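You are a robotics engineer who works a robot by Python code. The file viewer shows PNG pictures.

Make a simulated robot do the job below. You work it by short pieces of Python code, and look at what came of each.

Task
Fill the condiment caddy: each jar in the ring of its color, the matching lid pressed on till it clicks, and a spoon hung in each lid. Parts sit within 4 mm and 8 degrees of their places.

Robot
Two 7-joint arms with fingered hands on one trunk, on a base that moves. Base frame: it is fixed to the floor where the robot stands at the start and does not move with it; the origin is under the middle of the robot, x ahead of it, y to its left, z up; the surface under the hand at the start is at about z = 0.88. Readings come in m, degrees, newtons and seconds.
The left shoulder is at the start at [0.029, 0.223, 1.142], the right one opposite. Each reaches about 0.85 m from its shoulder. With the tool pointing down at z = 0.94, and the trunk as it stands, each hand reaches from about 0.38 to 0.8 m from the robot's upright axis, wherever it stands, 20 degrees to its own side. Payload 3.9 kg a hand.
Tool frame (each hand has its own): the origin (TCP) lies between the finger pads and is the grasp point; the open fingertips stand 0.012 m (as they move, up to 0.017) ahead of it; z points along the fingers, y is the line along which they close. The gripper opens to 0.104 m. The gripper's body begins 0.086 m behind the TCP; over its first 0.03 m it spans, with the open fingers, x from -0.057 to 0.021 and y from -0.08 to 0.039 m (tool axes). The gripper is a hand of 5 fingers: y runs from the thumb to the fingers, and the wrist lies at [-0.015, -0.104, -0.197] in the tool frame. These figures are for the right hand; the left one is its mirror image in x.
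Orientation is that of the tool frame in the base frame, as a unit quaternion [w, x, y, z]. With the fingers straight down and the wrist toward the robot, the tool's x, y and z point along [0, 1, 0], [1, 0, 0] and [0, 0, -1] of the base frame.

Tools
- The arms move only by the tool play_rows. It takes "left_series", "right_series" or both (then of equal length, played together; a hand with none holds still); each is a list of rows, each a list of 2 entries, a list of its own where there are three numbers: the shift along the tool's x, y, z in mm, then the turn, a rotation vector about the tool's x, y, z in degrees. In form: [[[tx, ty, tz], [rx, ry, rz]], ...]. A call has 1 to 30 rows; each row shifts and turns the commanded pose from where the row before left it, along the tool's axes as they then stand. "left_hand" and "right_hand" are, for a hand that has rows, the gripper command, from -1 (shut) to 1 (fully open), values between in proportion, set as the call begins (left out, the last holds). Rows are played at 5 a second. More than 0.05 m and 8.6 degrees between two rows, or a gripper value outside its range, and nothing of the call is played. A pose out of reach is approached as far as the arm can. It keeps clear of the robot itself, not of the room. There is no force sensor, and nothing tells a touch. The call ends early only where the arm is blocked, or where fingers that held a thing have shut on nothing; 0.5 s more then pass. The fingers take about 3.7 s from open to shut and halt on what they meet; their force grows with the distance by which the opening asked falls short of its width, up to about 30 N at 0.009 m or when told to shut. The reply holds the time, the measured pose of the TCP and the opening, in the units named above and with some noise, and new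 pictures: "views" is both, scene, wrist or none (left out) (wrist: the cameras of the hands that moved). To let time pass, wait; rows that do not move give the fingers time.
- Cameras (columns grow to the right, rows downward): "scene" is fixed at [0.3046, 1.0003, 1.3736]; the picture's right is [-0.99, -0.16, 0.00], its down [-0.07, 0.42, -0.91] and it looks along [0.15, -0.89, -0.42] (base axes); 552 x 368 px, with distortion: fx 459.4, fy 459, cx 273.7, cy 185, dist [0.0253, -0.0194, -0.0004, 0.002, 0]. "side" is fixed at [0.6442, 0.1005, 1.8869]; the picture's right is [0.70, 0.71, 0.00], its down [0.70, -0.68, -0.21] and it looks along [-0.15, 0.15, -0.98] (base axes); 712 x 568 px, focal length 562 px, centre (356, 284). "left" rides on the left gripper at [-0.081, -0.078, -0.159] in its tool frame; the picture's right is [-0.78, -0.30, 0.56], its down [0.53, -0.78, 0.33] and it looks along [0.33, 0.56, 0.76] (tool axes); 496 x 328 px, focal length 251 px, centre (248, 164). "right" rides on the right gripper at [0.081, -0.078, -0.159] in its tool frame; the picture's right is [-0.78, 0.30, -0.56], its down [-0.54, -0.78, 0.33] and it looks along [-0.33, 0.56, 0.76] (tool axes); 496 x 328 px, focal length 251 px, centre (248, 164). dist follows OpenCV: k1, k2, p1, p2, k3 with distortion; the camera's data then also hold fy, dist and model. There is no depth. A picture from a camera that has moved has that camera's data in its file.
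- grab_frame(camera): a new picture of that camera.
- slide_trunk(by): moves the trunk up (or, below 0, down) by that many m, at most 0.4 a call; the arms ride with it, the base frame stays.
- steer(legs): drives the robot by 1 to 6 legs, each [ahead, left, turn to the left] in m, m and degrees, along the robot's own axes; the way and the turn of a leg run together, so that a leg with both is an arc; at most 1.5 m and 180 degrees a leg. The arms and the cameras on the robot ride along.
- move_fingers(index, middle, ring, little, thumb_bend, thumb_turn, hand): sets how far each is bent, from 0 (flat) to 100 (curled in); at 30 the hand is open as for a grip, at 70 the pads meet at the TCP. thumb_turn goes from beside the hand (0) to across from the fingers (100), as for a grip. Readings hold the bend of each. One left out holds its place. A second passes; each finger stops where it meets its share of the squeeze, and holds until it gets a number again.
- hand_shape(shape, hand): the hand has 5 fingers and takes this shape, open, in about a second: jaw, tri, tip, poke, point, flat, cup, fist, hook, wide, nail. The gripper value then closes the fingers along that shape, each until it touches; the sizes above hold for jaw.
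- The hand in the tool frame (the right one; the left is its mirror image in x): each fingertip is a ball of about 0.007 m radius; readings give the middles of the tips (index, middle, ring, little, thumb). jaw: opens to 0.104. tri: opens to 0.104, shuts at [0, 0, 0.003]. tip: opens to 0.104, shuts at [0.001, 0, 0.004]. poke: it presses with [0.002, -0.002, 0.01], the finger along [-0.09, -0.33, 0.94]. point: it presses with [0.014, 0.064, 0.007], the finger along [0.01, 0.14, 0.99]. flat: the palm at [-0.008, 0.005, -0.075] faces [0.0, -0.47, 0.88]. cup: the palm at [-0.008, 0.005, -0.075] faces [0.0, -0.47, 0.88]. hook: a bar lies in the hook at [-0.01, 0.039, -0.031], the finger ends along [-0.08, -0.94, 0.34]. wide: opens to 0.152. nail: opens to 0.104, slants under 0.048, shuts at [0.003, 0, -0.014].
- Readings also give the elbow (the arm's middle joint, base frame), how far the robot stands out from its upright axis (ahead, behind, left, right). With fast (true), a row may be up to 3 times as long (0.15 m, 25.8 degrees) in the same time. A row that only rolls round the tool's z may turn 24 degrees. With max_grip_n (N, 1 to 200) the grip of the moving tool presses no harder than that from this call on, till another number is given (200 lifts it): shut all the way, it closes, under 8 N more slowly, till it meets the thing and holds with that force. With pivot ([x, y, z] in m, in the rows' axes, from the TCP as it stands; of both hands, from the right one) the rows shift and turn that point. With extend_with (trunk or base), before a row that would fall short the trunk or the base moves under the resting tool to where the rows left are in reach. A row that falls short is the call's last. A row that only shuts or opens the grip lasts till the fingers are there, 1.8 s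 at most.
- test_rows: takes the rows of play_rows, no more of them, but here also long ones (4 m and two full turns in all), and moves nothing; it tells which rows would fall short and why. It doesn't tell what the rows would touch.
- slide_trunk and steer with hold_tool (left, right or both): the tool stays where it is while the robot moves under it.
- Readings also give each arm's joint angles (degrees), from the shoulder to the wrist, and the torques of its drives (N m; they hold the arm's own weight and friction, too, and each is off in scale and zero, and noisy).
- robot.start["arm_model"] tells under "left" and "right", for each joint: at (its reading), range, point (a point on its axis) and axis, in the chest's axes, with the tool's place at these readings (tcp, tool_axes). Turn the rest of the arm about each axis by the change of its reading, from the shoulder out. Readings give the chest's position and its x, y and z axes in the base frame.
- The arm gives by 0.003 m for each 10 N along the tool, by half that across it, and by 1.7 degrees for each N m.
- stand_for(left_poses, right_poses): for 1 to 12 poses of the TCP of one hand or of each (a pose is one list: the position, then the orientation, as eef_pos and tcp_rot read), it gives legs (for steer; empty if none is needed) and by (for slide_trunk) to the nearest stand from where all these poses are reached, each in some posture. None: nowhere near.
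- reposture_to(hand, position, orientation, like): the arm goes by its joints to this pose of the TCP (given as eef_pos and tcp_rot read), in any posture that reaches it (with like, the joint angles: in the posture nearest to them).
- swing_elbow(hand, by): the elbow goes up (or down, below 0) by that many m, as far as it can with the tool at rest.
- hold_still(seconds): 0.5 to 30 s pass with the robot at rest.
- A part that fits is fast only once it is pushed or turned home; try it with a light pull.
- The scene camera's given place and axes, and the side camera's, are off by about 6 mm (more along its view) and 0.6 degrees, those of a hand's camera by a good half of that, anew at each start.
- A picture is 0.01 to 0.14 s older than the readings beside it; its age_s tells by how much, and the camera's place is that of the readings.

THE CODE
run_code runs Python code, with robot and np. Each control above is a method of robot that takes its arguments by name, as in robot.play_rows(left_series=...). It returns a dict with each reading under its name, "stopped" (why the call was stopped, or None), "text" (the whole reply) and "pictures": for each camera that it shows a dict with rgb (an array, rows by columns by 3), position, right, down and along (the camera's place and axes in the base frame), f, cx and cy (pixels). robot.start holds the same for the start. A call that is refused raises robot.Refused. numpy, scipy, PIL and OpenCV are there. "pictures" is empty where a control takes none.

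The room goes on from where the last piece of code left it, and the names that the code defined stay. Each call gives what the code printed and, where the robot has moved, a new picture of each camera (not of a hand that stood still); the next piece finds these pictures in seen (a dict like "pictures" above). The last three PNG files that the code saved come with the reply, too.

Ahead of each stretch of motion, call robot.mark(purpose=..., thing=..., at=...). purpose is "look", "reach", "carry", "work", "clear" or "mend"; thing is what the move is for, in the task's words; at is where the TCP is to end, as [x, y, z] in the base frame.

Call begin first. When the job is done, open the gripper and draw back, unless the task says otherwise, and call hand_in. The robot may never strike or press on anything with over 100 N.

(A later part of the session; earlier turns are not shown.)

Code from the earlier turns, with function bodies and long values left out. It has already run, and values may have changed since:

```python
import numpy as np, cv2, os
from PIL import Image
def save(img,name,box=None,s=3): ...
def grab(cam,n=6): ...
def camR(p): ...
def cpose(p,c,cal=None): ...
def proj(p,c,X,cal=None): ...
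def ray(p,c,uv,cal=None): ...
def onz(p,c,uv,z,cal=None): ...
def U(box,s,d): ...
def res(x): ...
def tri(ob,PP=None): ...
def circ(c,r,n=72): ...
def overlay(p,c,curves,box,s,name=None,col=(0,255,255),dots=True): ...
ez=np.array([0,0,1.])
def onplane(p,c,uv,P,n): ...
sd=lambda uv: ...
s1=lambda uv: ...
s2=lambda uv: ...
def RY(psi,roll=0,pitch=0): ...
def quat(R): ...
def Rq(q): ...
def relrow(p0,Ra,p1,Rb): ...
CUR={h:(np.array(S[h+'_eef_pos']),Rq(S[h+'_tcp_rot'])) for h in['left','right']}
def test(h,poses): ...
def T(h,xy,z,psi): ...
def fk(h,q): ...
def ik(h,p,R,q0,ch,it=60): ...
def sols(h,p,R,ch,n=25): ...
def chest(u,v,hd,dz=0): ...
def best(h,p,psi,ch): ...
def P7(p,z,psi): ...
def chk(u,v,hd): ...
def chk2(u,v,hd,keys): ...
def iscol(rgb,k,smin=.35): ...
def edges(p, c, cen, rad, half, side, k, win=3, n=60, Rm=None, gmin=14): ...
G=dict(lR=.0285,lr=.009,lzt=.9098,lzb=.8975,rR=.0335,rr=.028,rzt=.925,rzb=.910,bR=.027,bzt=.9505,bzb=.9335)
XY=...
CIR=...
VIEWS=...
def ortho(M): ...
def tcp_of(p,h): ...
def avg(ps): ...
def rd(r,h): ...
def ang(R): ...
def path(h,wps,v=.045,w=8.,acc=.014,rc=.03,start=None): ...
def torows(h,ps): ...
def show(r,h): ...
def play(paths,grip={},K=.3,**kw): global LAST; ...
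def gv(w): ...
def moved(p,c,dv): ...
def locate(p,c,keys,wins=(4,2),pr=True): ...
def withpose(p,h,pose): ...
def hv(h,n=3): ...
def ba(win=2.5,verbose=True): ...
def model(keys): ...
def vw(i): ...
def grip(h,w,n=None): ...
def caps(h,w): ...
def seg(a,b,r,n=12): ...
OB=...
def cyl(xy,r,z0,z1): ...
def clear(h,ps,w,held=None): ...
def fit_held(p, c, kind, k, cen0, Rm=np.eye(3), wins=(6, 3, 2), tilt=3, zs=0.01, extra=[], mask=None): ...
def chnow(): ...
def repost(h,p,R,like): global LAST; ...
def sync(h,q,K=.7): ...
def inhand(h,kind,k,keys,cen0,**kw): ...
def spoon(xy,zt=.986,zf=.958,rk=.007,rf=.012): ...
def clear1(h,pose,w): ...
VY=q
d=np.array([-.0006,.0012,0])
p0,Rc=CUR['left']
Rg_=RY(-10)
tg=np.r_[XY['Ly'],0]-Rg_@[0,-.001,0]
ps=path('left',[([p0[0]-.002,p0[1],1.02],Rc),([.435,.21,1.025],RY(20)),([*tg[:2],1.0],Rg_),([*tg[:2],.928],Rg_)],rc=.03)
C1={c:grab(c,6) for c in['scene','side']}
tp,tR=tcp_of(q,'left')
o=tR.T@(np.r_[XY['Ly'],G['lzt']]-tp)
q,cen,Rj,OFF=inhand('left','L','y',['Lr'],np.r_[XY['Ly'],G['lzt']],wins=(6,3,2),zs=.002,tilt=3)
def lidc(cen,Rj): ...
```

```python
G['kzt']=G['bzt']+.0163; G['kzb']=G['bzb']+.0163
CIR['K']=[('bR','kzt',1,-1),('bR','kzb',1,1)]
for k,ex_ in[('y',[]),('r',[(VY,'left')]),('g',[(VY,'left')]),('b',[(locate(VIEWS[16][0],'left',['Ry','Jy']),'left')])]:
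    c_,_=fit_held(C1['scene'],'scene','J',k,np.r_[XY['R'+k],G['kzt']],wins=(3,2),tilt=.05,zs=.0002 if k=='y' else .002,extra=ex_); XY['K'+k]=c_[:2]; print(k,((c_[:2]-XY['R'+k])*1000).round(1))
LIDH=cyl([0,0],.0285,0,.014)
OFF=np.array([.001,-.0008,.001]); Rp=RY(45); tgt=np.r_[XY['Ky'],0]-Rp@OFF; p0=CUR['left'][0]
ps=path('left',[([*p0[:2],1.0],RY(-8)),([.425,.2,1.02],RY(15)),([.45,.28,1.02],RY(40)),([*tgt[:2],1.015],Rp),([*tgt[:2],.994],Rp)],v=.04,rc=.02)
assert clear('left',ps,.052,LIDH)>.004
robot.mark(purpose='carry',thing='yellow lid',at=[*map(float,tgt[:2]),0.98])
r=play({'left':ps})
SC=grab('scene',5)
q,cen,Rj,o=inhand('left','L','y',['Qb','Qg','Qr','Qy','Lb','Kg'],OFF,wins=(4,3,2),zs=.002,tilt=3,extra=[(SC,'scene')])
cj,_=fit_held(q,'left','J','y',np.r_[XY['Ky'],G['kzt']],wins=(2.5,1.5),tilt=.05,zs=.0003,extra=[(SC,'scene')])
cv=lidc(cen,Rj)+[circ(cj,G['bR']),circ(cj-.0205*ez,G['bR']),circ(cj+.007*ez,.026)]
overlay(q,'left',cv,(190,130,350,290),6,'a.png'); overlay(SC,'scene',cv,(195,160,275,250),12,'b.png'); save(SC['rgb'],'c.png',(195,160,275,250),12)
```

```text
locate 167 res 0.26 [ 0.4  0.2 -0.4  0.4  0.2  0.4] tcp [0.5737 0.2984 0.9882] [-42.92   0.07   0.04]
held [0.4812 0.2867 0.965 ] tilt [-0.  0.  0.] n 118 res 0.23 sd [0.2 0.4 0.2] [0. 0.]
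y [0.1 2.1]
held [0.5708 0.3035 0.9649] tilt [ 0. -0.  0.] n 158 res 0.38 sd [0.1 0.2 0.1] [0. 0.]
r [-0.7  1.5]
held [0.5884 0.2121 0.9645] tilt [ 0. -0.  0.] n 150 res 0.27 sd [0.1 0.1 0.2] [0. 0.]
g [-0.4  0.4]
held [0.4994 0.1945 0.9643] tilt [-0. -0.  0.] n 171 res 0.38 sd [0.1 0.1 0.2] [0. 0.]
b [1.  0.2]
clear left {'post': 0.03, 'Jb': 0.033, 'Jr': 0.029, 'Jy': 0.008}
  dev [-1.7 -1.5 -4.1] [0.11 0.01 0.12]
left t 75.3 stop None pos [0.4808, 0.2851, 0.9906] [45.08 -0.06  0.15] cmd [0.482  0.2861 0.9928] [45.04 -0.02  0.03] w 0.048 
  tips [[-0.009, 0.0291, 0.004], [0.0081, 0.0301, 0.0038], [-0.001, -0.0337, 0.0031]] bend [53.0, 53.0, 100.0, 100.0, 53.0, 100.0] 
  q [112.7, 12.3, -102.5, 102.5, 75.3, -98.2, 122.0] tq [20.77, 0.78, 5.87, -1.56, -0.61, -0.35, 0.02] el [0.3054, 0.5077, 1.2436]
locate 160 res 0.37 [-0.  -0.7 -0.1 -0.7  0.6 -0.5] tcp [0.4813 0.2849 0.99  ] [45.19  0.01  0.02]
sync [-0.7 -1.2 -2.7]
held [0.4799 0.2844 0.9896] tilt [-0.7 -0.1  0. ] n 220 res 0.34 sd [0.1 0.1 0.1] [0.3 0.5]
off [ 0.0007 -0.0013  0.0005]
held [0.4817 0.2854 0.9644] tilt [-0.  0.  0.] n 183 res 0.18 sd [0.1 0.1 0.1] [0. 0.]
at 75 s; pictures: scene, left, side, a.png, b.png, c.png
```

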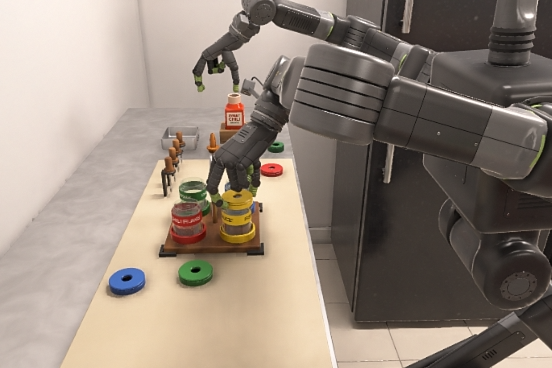

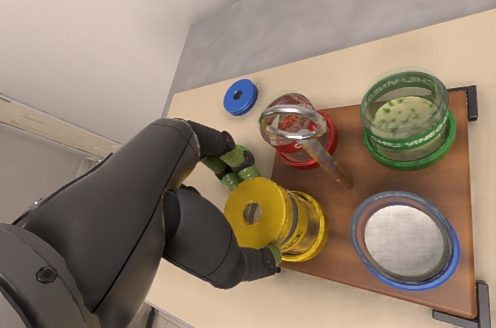

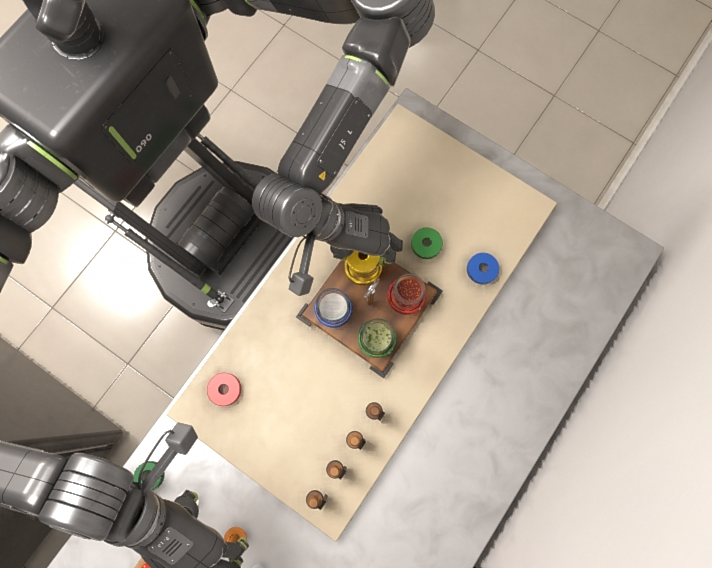

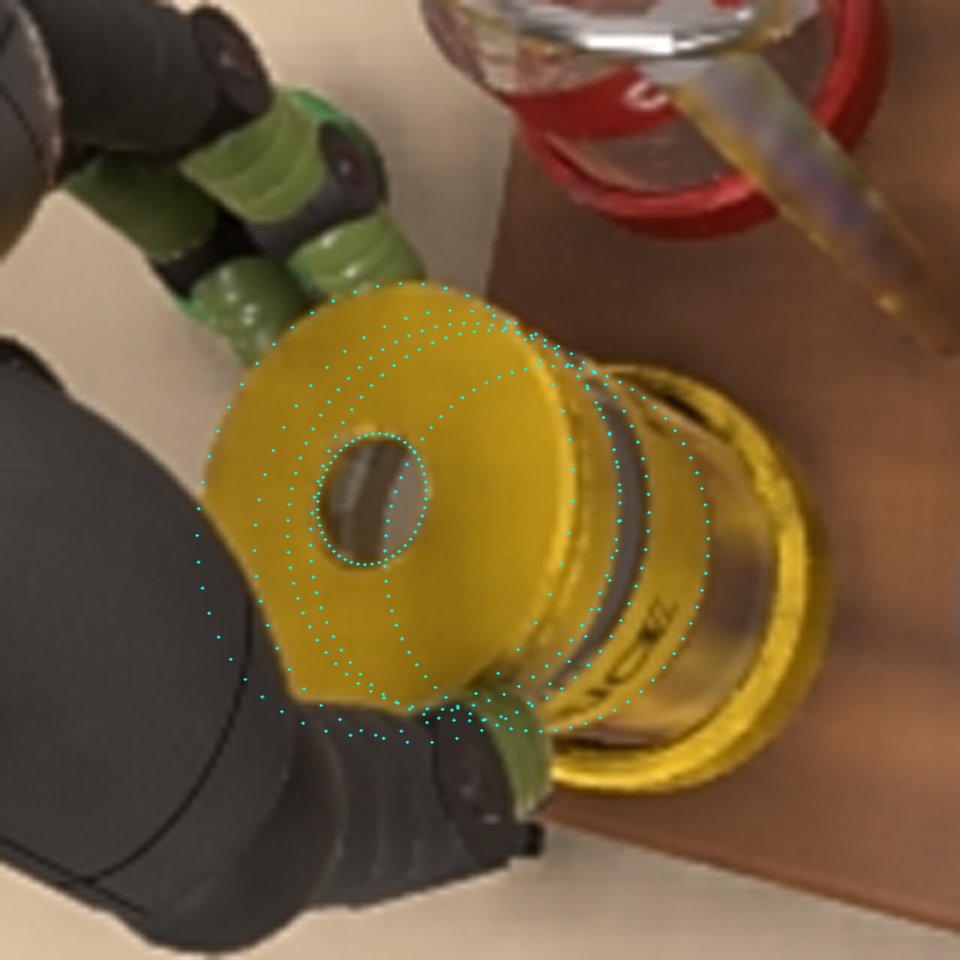

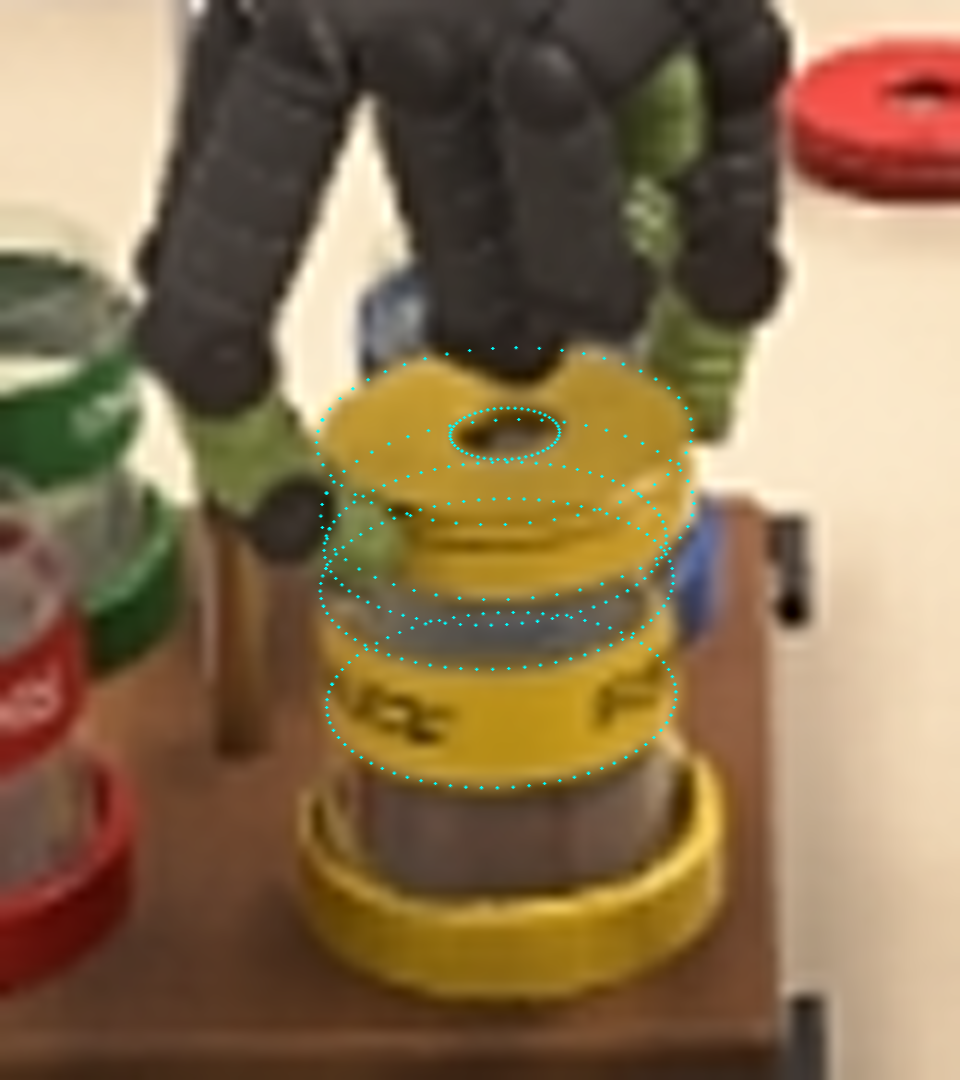

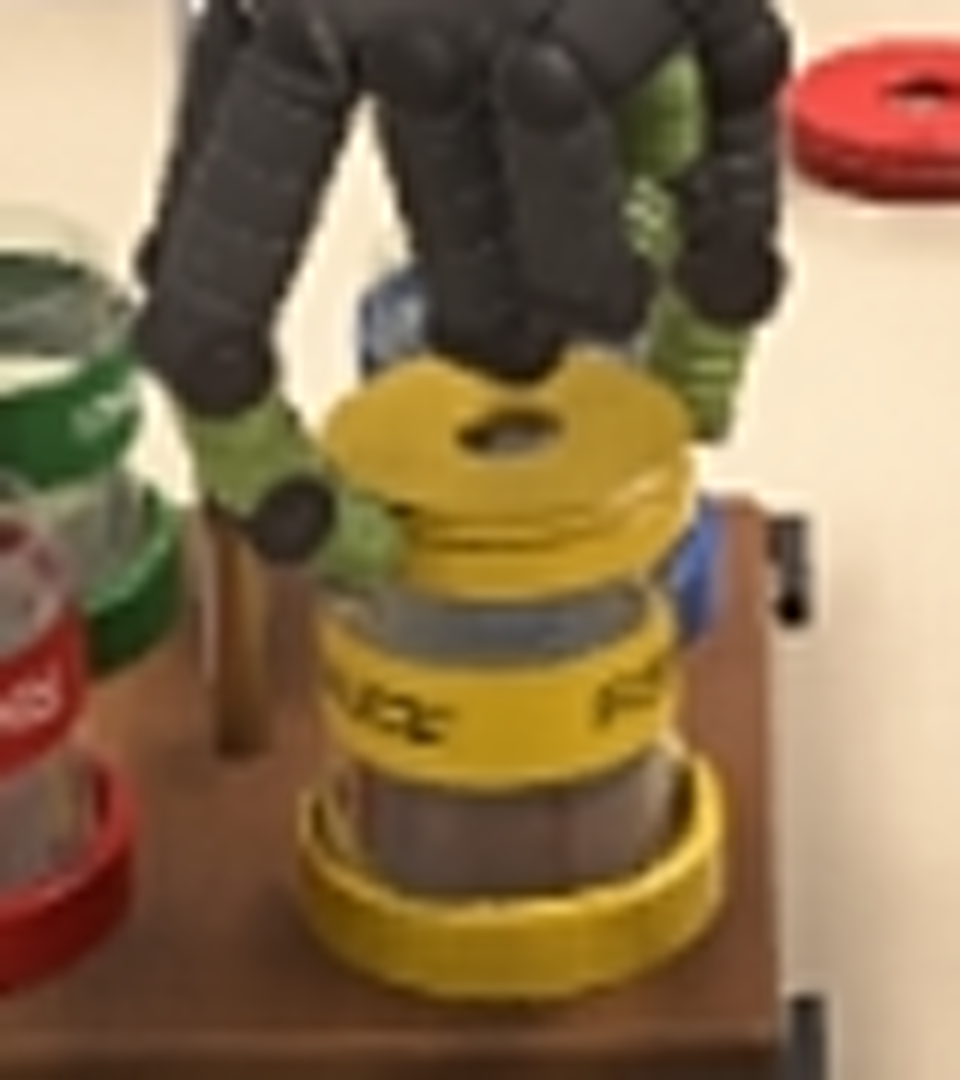

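```python
XY['Ky']=cj[:2]; OFF=o
def lidcheck(h,k,keys,scene=True,jar=True,fig=True):
    global OFF
    SC=grab('scene',4); ex_=[(SC,'scene')] if scene else []
    q,cen,Rj,OFF=inhand(h,'L',k,keys,OFF,wins=(3,2,1.5),zs=.002,tilt=3,extra=ex_)
    cj=np.r_[XY['K'+k],G['kzt']]
    if jar: cj,_=fit_held(q,h,'J',k,cj,wins=(2.5,1.5),tilt=.05,zs=.0003,extra=ex_)
    print('jar-lid',((cj-cen)*1000).round(1))
    cv=lidc(cen,Rj)+[circ(cj,G['bR']),circ(cj-.0205*ez,G['bR'])]
    box=(190,130,350,290) if h=='left' else (146,130,306,290)
    Image.fromarray(np.hstack([overlay(q,h,cv,box,5),overlay(q,h,[],box,5)])).save('a.png')
    u,v=proj(SC,'scene',cj)[0].astype(int); box=(u-35,v-40,u+35,v+40)
    Image.fromarray(np.hstack([overlay(SC,'scene',cv,box,10),overlay(SC,'scene',[],box,10)])).save('b.png')
    return cen,Rj,cj
G['kzt']=.9645; G['kzb']=.944
p0,Rc=CUR['left']
play({'left':path('left',[(p0+[.0015,.0006,-.003],Rc)],v=.003,acc=.002)})
KEY=['Qb','Qg','Qr','Qy','Lb','Kg']
cen,Rj,cj=lidcheck('left','y',KEY)
```

```text
dev [0.6 1.5 0.6] [ 0.1  -0.02 -0.03]
left t 76.1 stop None pos [0.4837, 0.2877, 0.9878] [45.08 -0.11  0.04] cmd [0.4832 0.2863 0.988 ] [45.1  -0.03  0.04] w 0.048 
  tips [[-0.009, 0.0291, 0.004], [0.0081, 0.0301, 0.0038], [-0.001, -0.0337, 0.0031]] bend [53.0, 53.0, 100.0, 100.0, 53.0, 100.0] 
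  q [112.6, 12.6, -102.7, 102.3, 74.9, -97.9, 121.6] tq [20.26, 0.86, 5.56, -1.4, -0.56, -0.37, 0.04] el [0.3061, 0.5096, 1.2423]
locate 160 res 0.37 [-0.4 -0.8  0.  -1.   0.3 -0.7] tcp [0.4839 0.2876 0.9888] [45.19 -0.01  0.04]
sync [0.7 1.3 0.8]
held [0.4825 0.2874 0.988 ] tilt [-0.6 -0.5  0. ] n 221 res 0.34 sd [0.1 0.1 0.1] [0.3 0.4]
off [ 0.0009 -0.0011  0.0008]
held [0.4817 0.2854 0.9643] tilt [-0.  0.  0.] n 183 res 0.19 sd [0.1 0.1 0.1] [0. 0.]
jar-lid [ -0.8  -2.  -23.6]
at 76 s; pictures: scene, side, a.png, b.png
```

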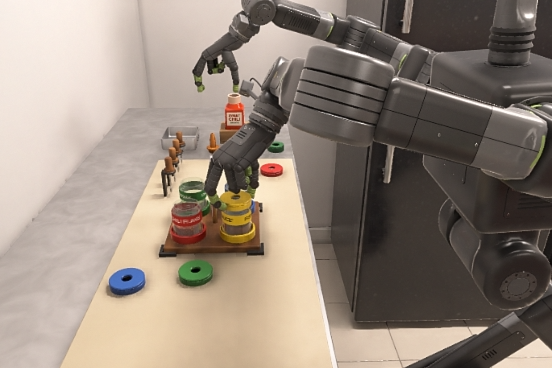

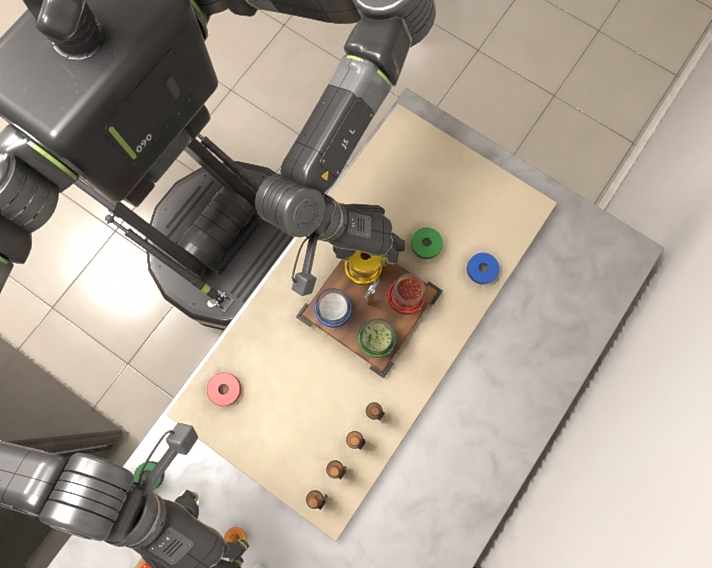

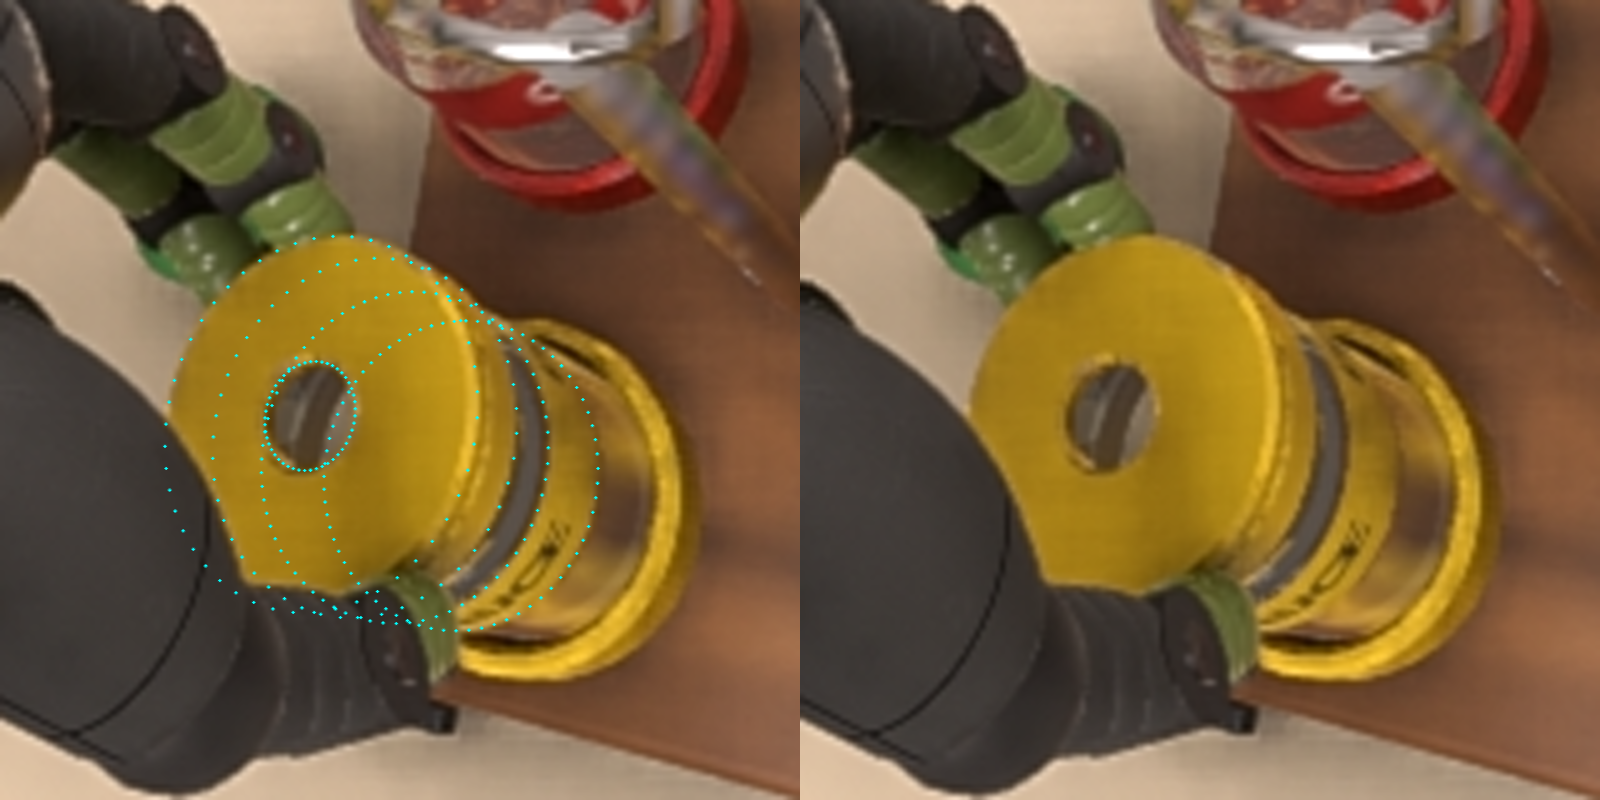

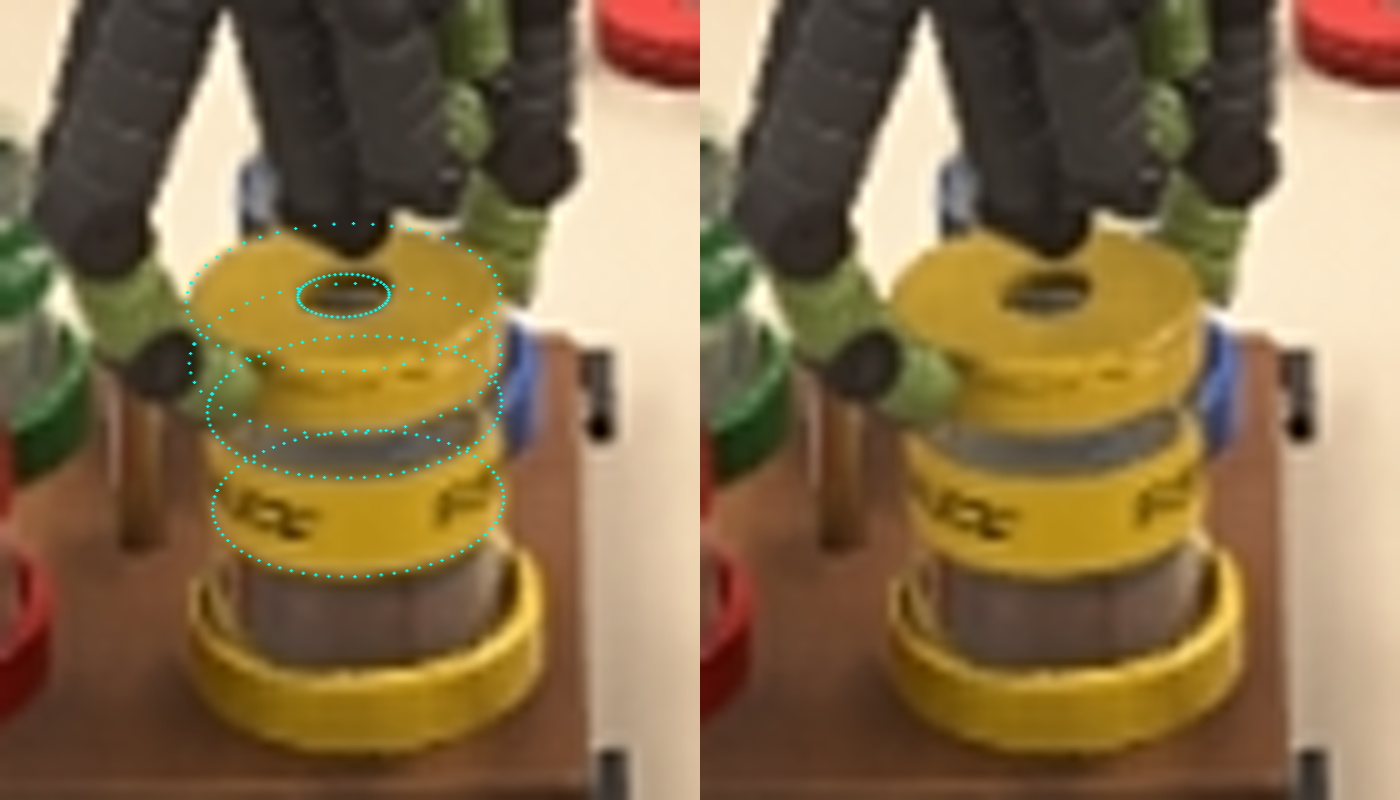

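```python
p0,Rc=CUR['left']
play({'left':path('left',[(p0+[-.0008,-.0018,-.003],Rc)],v=.003,acc=.002)})
cen,Rj,cj=lidcheck('left','y',KEY)
```

```text
dev [1.4 0.9 0.5] [ 0.05  0.05 -0.08]
left t 77.0 stop None pos [0.4852, 0.286, 0.986] [44.97  0.04  0.11] cmd [0.4833 0.2856 0.9857] [45.12 -0.02  0.06] w 0.048 
  tips [[-0.009, 0.0291, 0.004], [0.0081, 0.0301, 0.0038], [-0.001, -0.0337, 0.0031]] bend [53.0, 53.0, 100.0, 100.0, 53.0, 100.0] 
  q [112.2, 12.2, -102.8, 102.0, 74.7, -97.9, 121.8] tq [19.68, -0.27, 5.58, -1.73, -0.62, -0.37, 0.12] el [0.3043, 0.5056, 1.2408]
locate 152 res 0.28 [ 0.3 -0.  -0.9 -0.6  0.  -0.7] tcp [0.484  0.2854 0.9865] [45.17  0.01  0.09]
sync [ 0.8 -0.3  0.8]
held [0.4829 0.2853 0.9856] tilt [-0.1  0.8  0. ] n 208 res 0.21 sd [0.1 0.1 0.1] [0.3 0.4]
off [ 0.0007 -0.0009  0.0009]
held [0.4818 0.2854 0.9644] tilt [-0.  0.  0.] n 173 res 0.19 sd [0.1 0.1 0.1] [0. 0.]
jar-lid [ -1.1   0.1 -21.2]
at 77 s; pictures: scene, side, a.png, b.png
```

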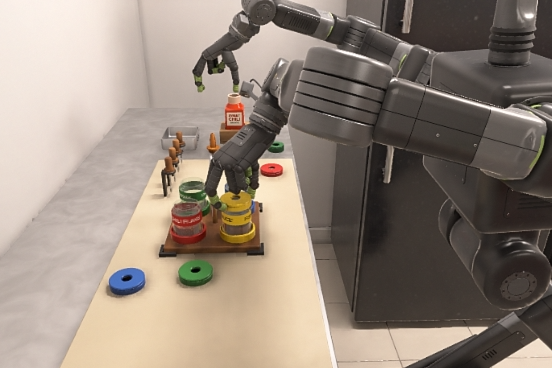

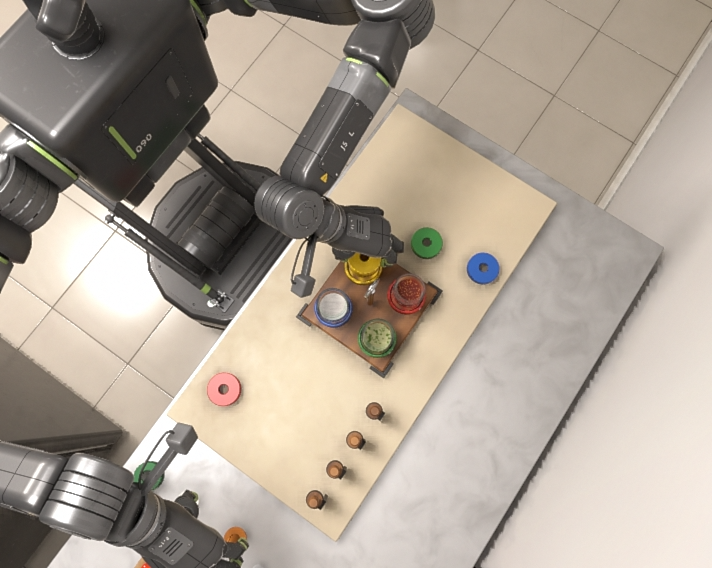

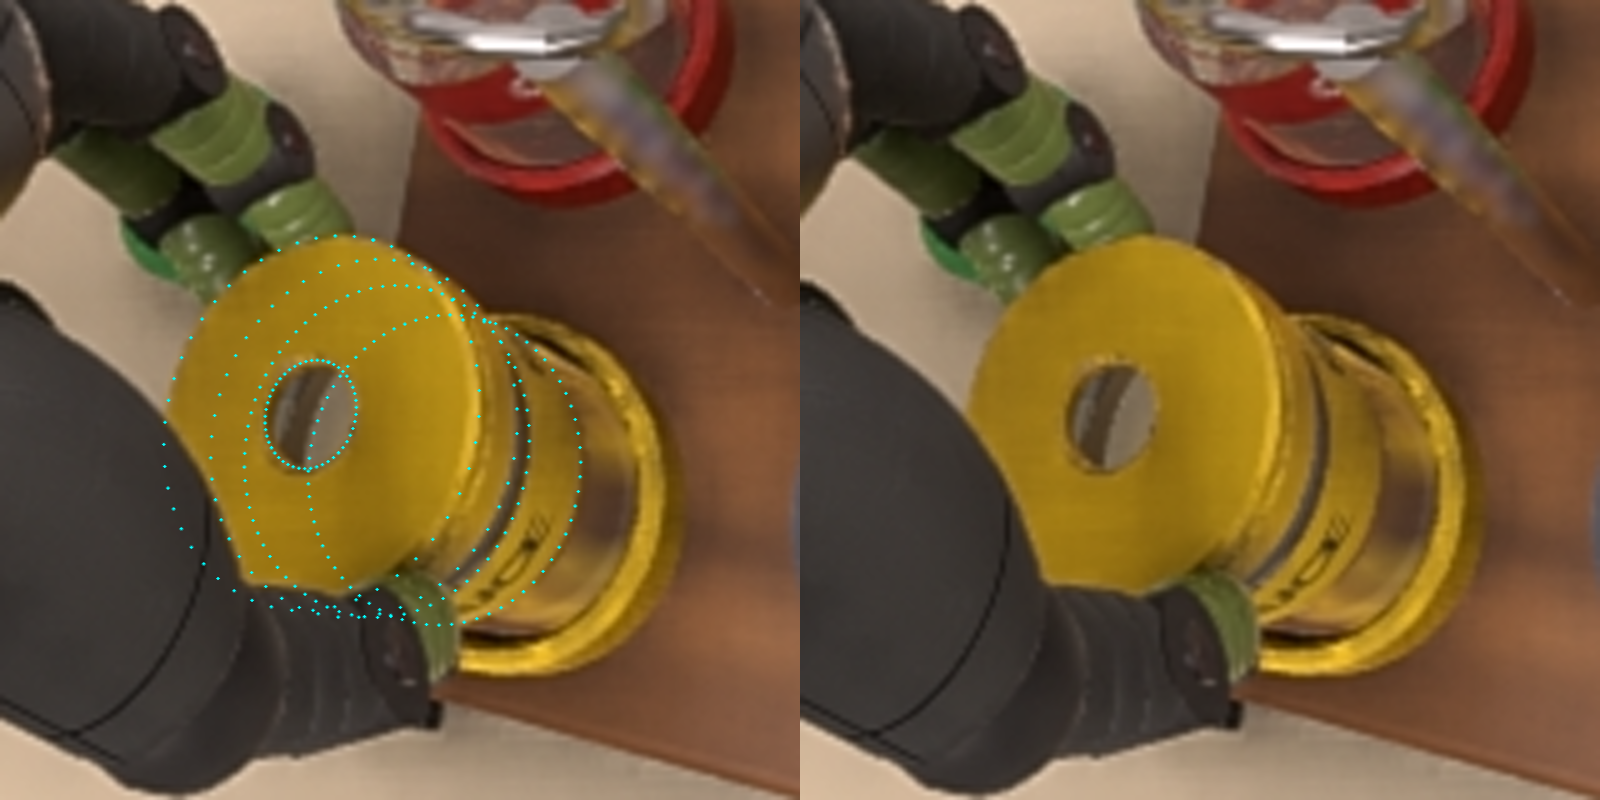

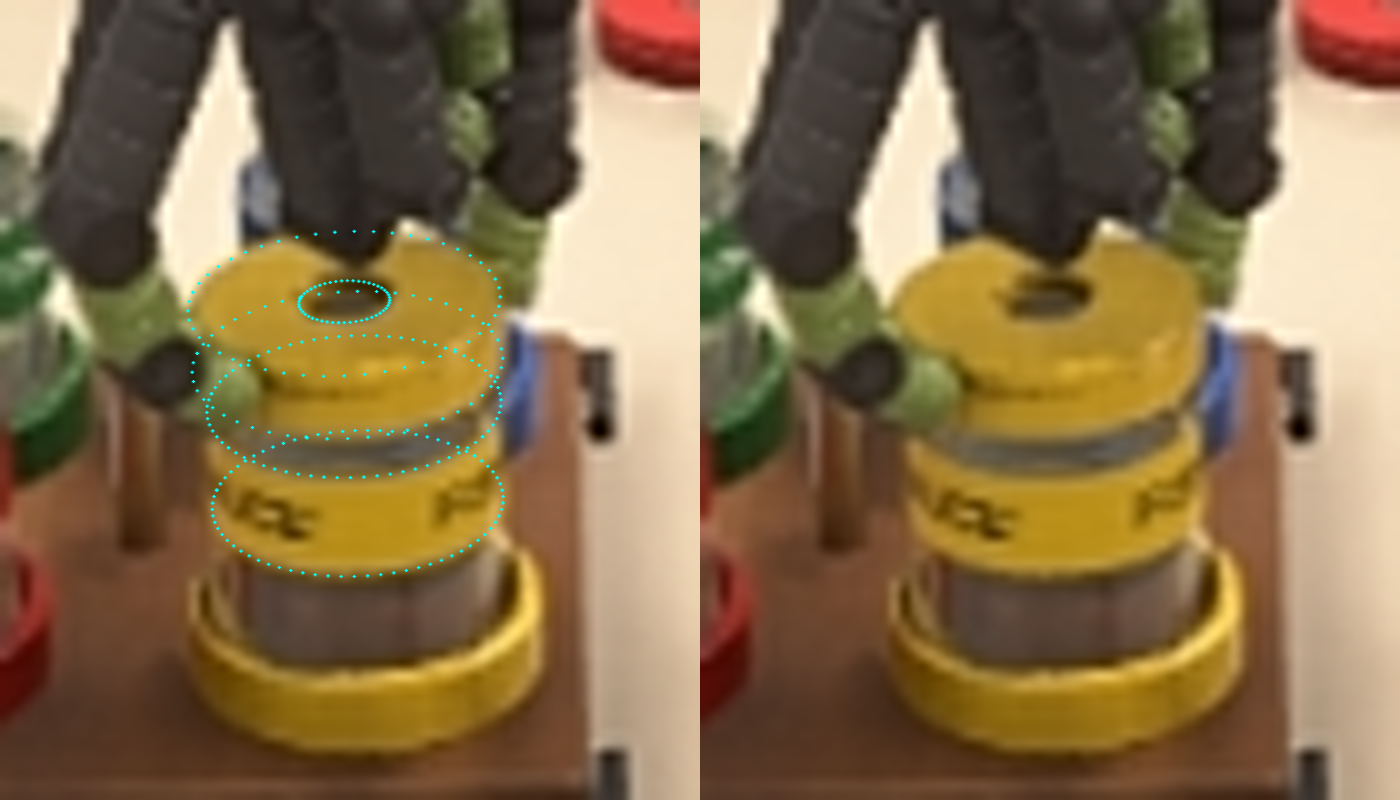

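```python
p0,Rc=CUR['left']; d=np.array([-.0008,0,0])
robot.mark(purpose='work',thing='yellow lid',at=[*map(float,(p0+d)[:2]),0.978])
play({'left':[(p0+d-z*ez,Rc) for z in(.0005,.002,.004,.006,.008)]},max_grip_n=25,K=0)
cen,Rj,cj=lidcheck('left','y',KEY)
```

```text
dev [-0.5  0.3  1.9] [ 0.11 -0.26  0.  ]
left t 78.3 stop None pos [0.4828, 0.2855, 0.9796] [45.18 -0.26 -0.02] cmd [0.483  0.2855 0.9783] [45.14 -0.01  0.07] w 0.0429 
  tips [[-0.0086, 0.0287, 0.0042], [0.009, 0.0292, 0.0034], [-0.001, -0.0337, 0.0031]] bend [53.0, 53.0, 100.0, 100.0, 55.0, 100.0] 
  q [111.6, 12.2, -103.1, 102.5, 74.0, -97.7, 122.7] tq [17.52, -0.03, 5.55, -0.57, -0.07, -0.2, 0.08] el [0.3072, 0.5081, 1.2384]
locate 150 res 0.35 [ 0.4 -0.8  0.1 -0.8  0.6 -0.9] tcp [0.4832 0.2853 0.9799] [45.26 -0.19 -0.12]
sync [ 0.2 -0.1  1.7]
held [0.4817 0.2855 0.9795] tilt [-1.3  0.1  0. ] n 153 res 0.36 sd [0.1 0.1 0.1] [0.3 0.5]
off [ 0.0012 -0.0009  0.0005]
held [0.4815 0.2852 0.9645] tilt [0. 0. 0.] n 106 res 0.19 sd [0.1 0.1 0.1] [0. 0.]
jar-lid [ -0.2  -0.3 -15. ]
at 78 s; pictures: scene, left, side, a.png, b.png
```

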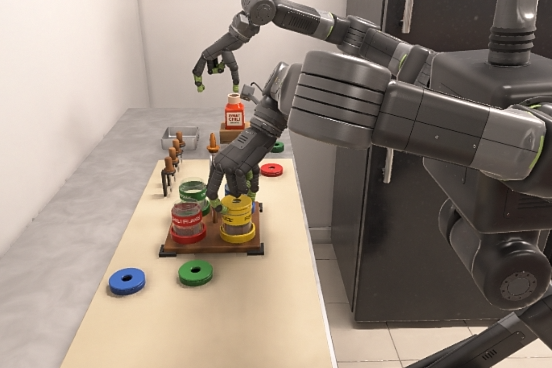

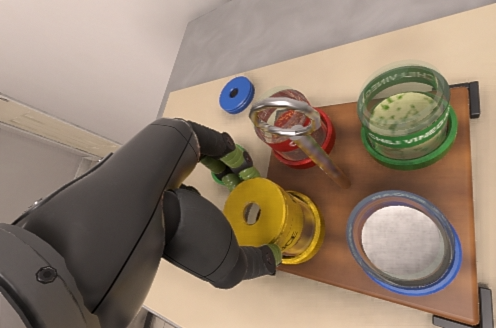

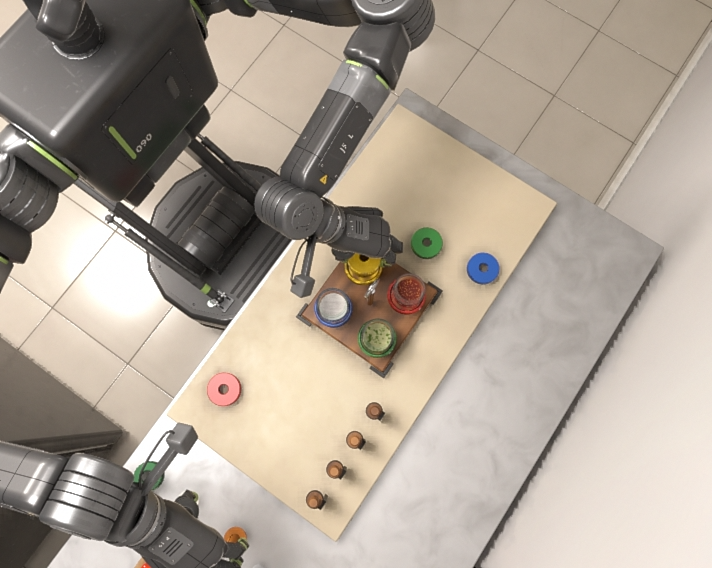

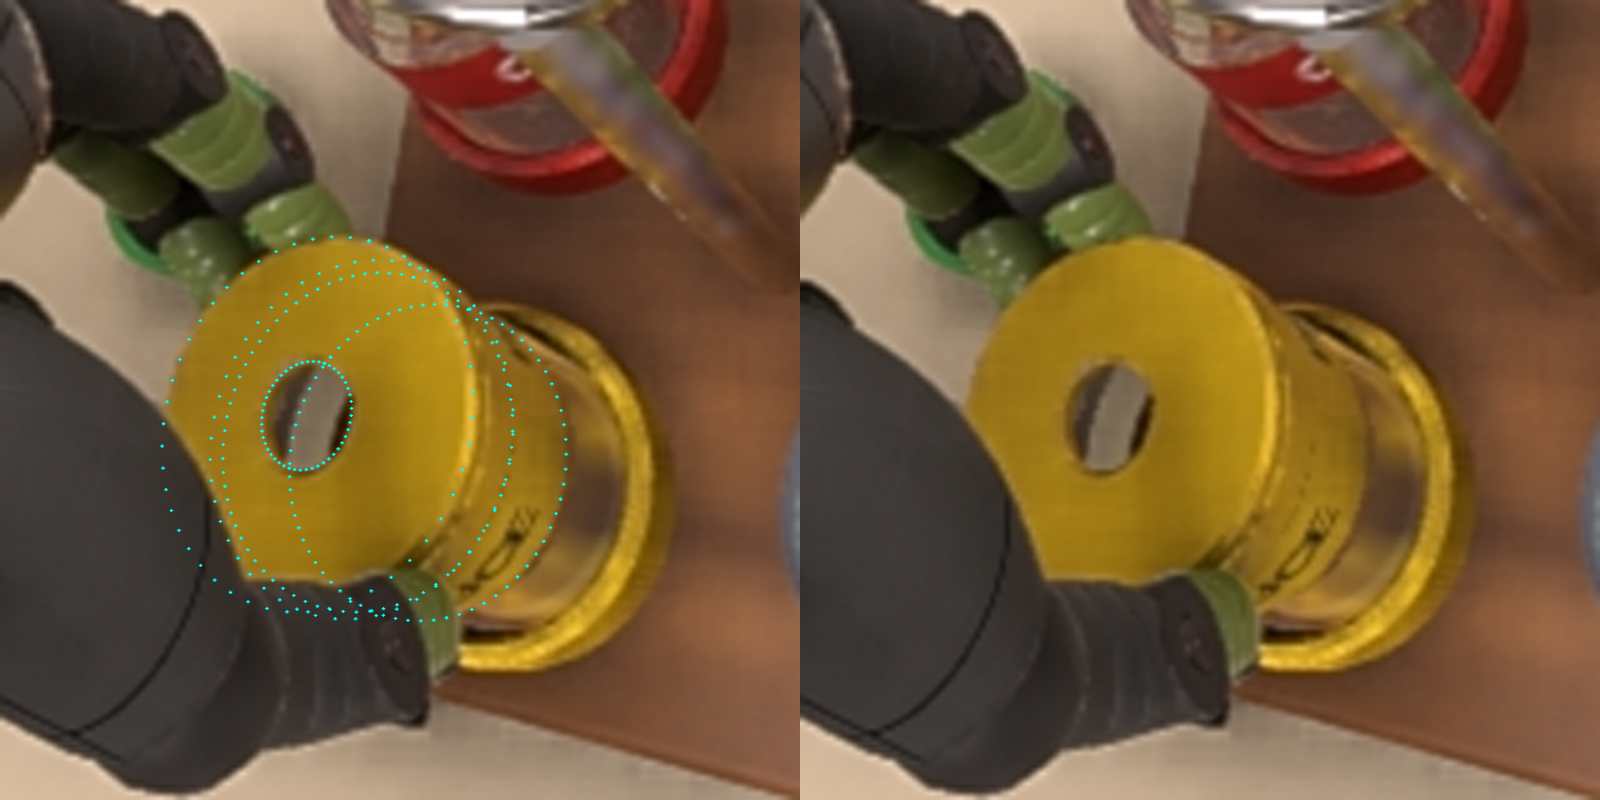

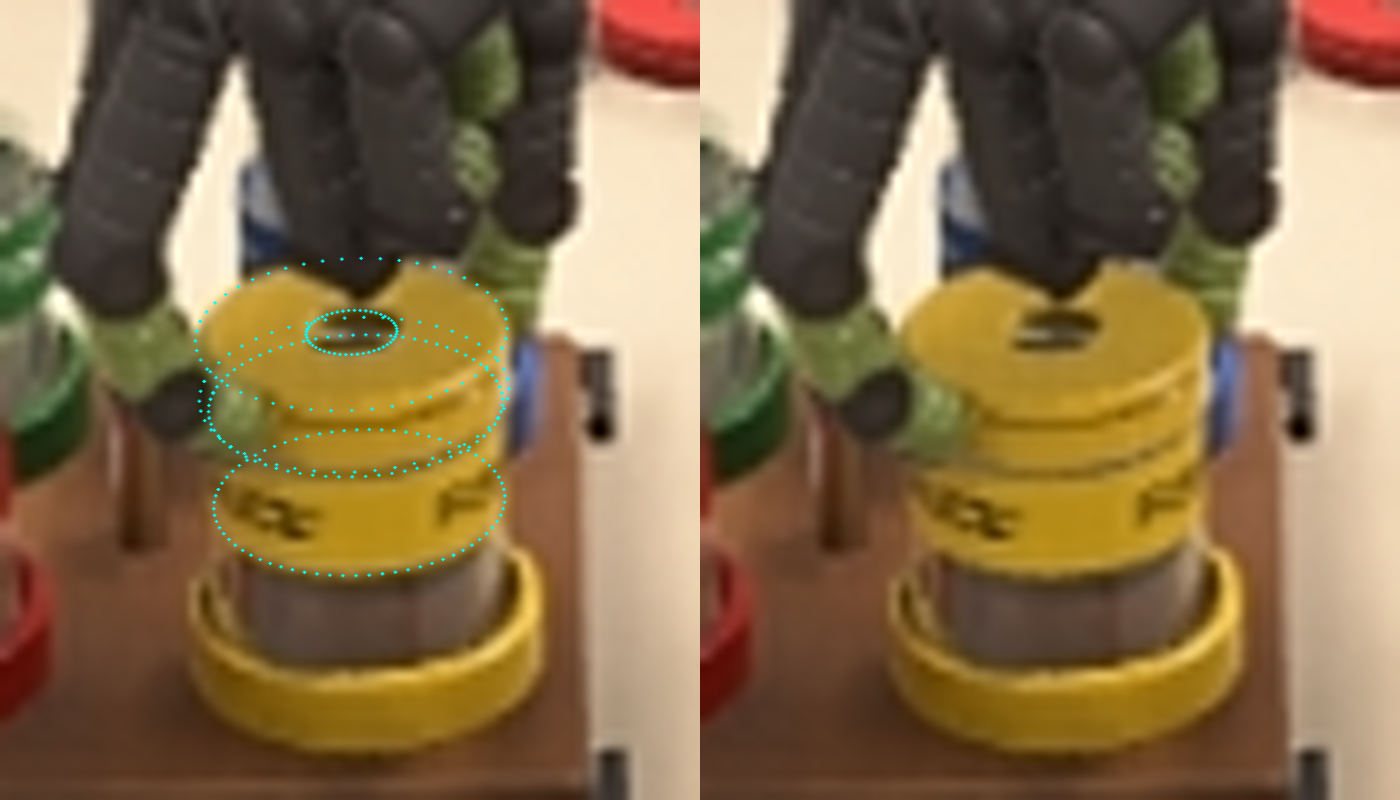

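```python
p0,Rc=CUR['left']
play({'left':[(p0-z*ez,Rc) for z in(.0015,.003,.0045,.006,.006)]},K=0)
cen,Rj,cj=lidcheck('left','y',KEY,jar=False)
```

```text
dev [-0.1  0.5  5.1] [ 0.05 -0.3   0.01]
left t 79.5 stop None pos [0.4834, 0.2855, 0.978] [45.23 -0.34 -0.23] cmd [0.4832 0.2854 0.9734] [45.2  -0.1  -0.02] w 0.0436 
  tips [[-0.0086, 0.0287, 0.0042], [0.0096, 0.0285, 0.0031], [-0.001, -0.0337, 0.0031]] bend [53.0, 53.0, 100.0, 100.0, 55.0, 100.0] 
  q [111.4, 12.1, -103.2, 102.4, 73.6, -97.6, 122.7] tq [12.42, -0.39, 3.25, -1.11, 0.36, 0.29, -0.06] el [0.3095, 0.5053, 1.2368]
locate 150 res 0.38 [ 0.1 -0.5 -0.8 -0.3  0.3 -0.5] tcp [0.4834 0.2853 0.9791] [45.26 -0.32 -0.25]
sync [ 0.3 -0.1  5.7]
held [0.4817 0.2855 0.9795] tilt [-1.   0.5  0. ] n 147 res 0.34 sd [0.1 0.1 0.1] [0.4 0.5]
off [ 0.0014 -0.0011 -0.0003]
jar-lid [  0.1  -0.1 -15. ]
at 79 s; pictures: scene, side, a.png, b.png
```

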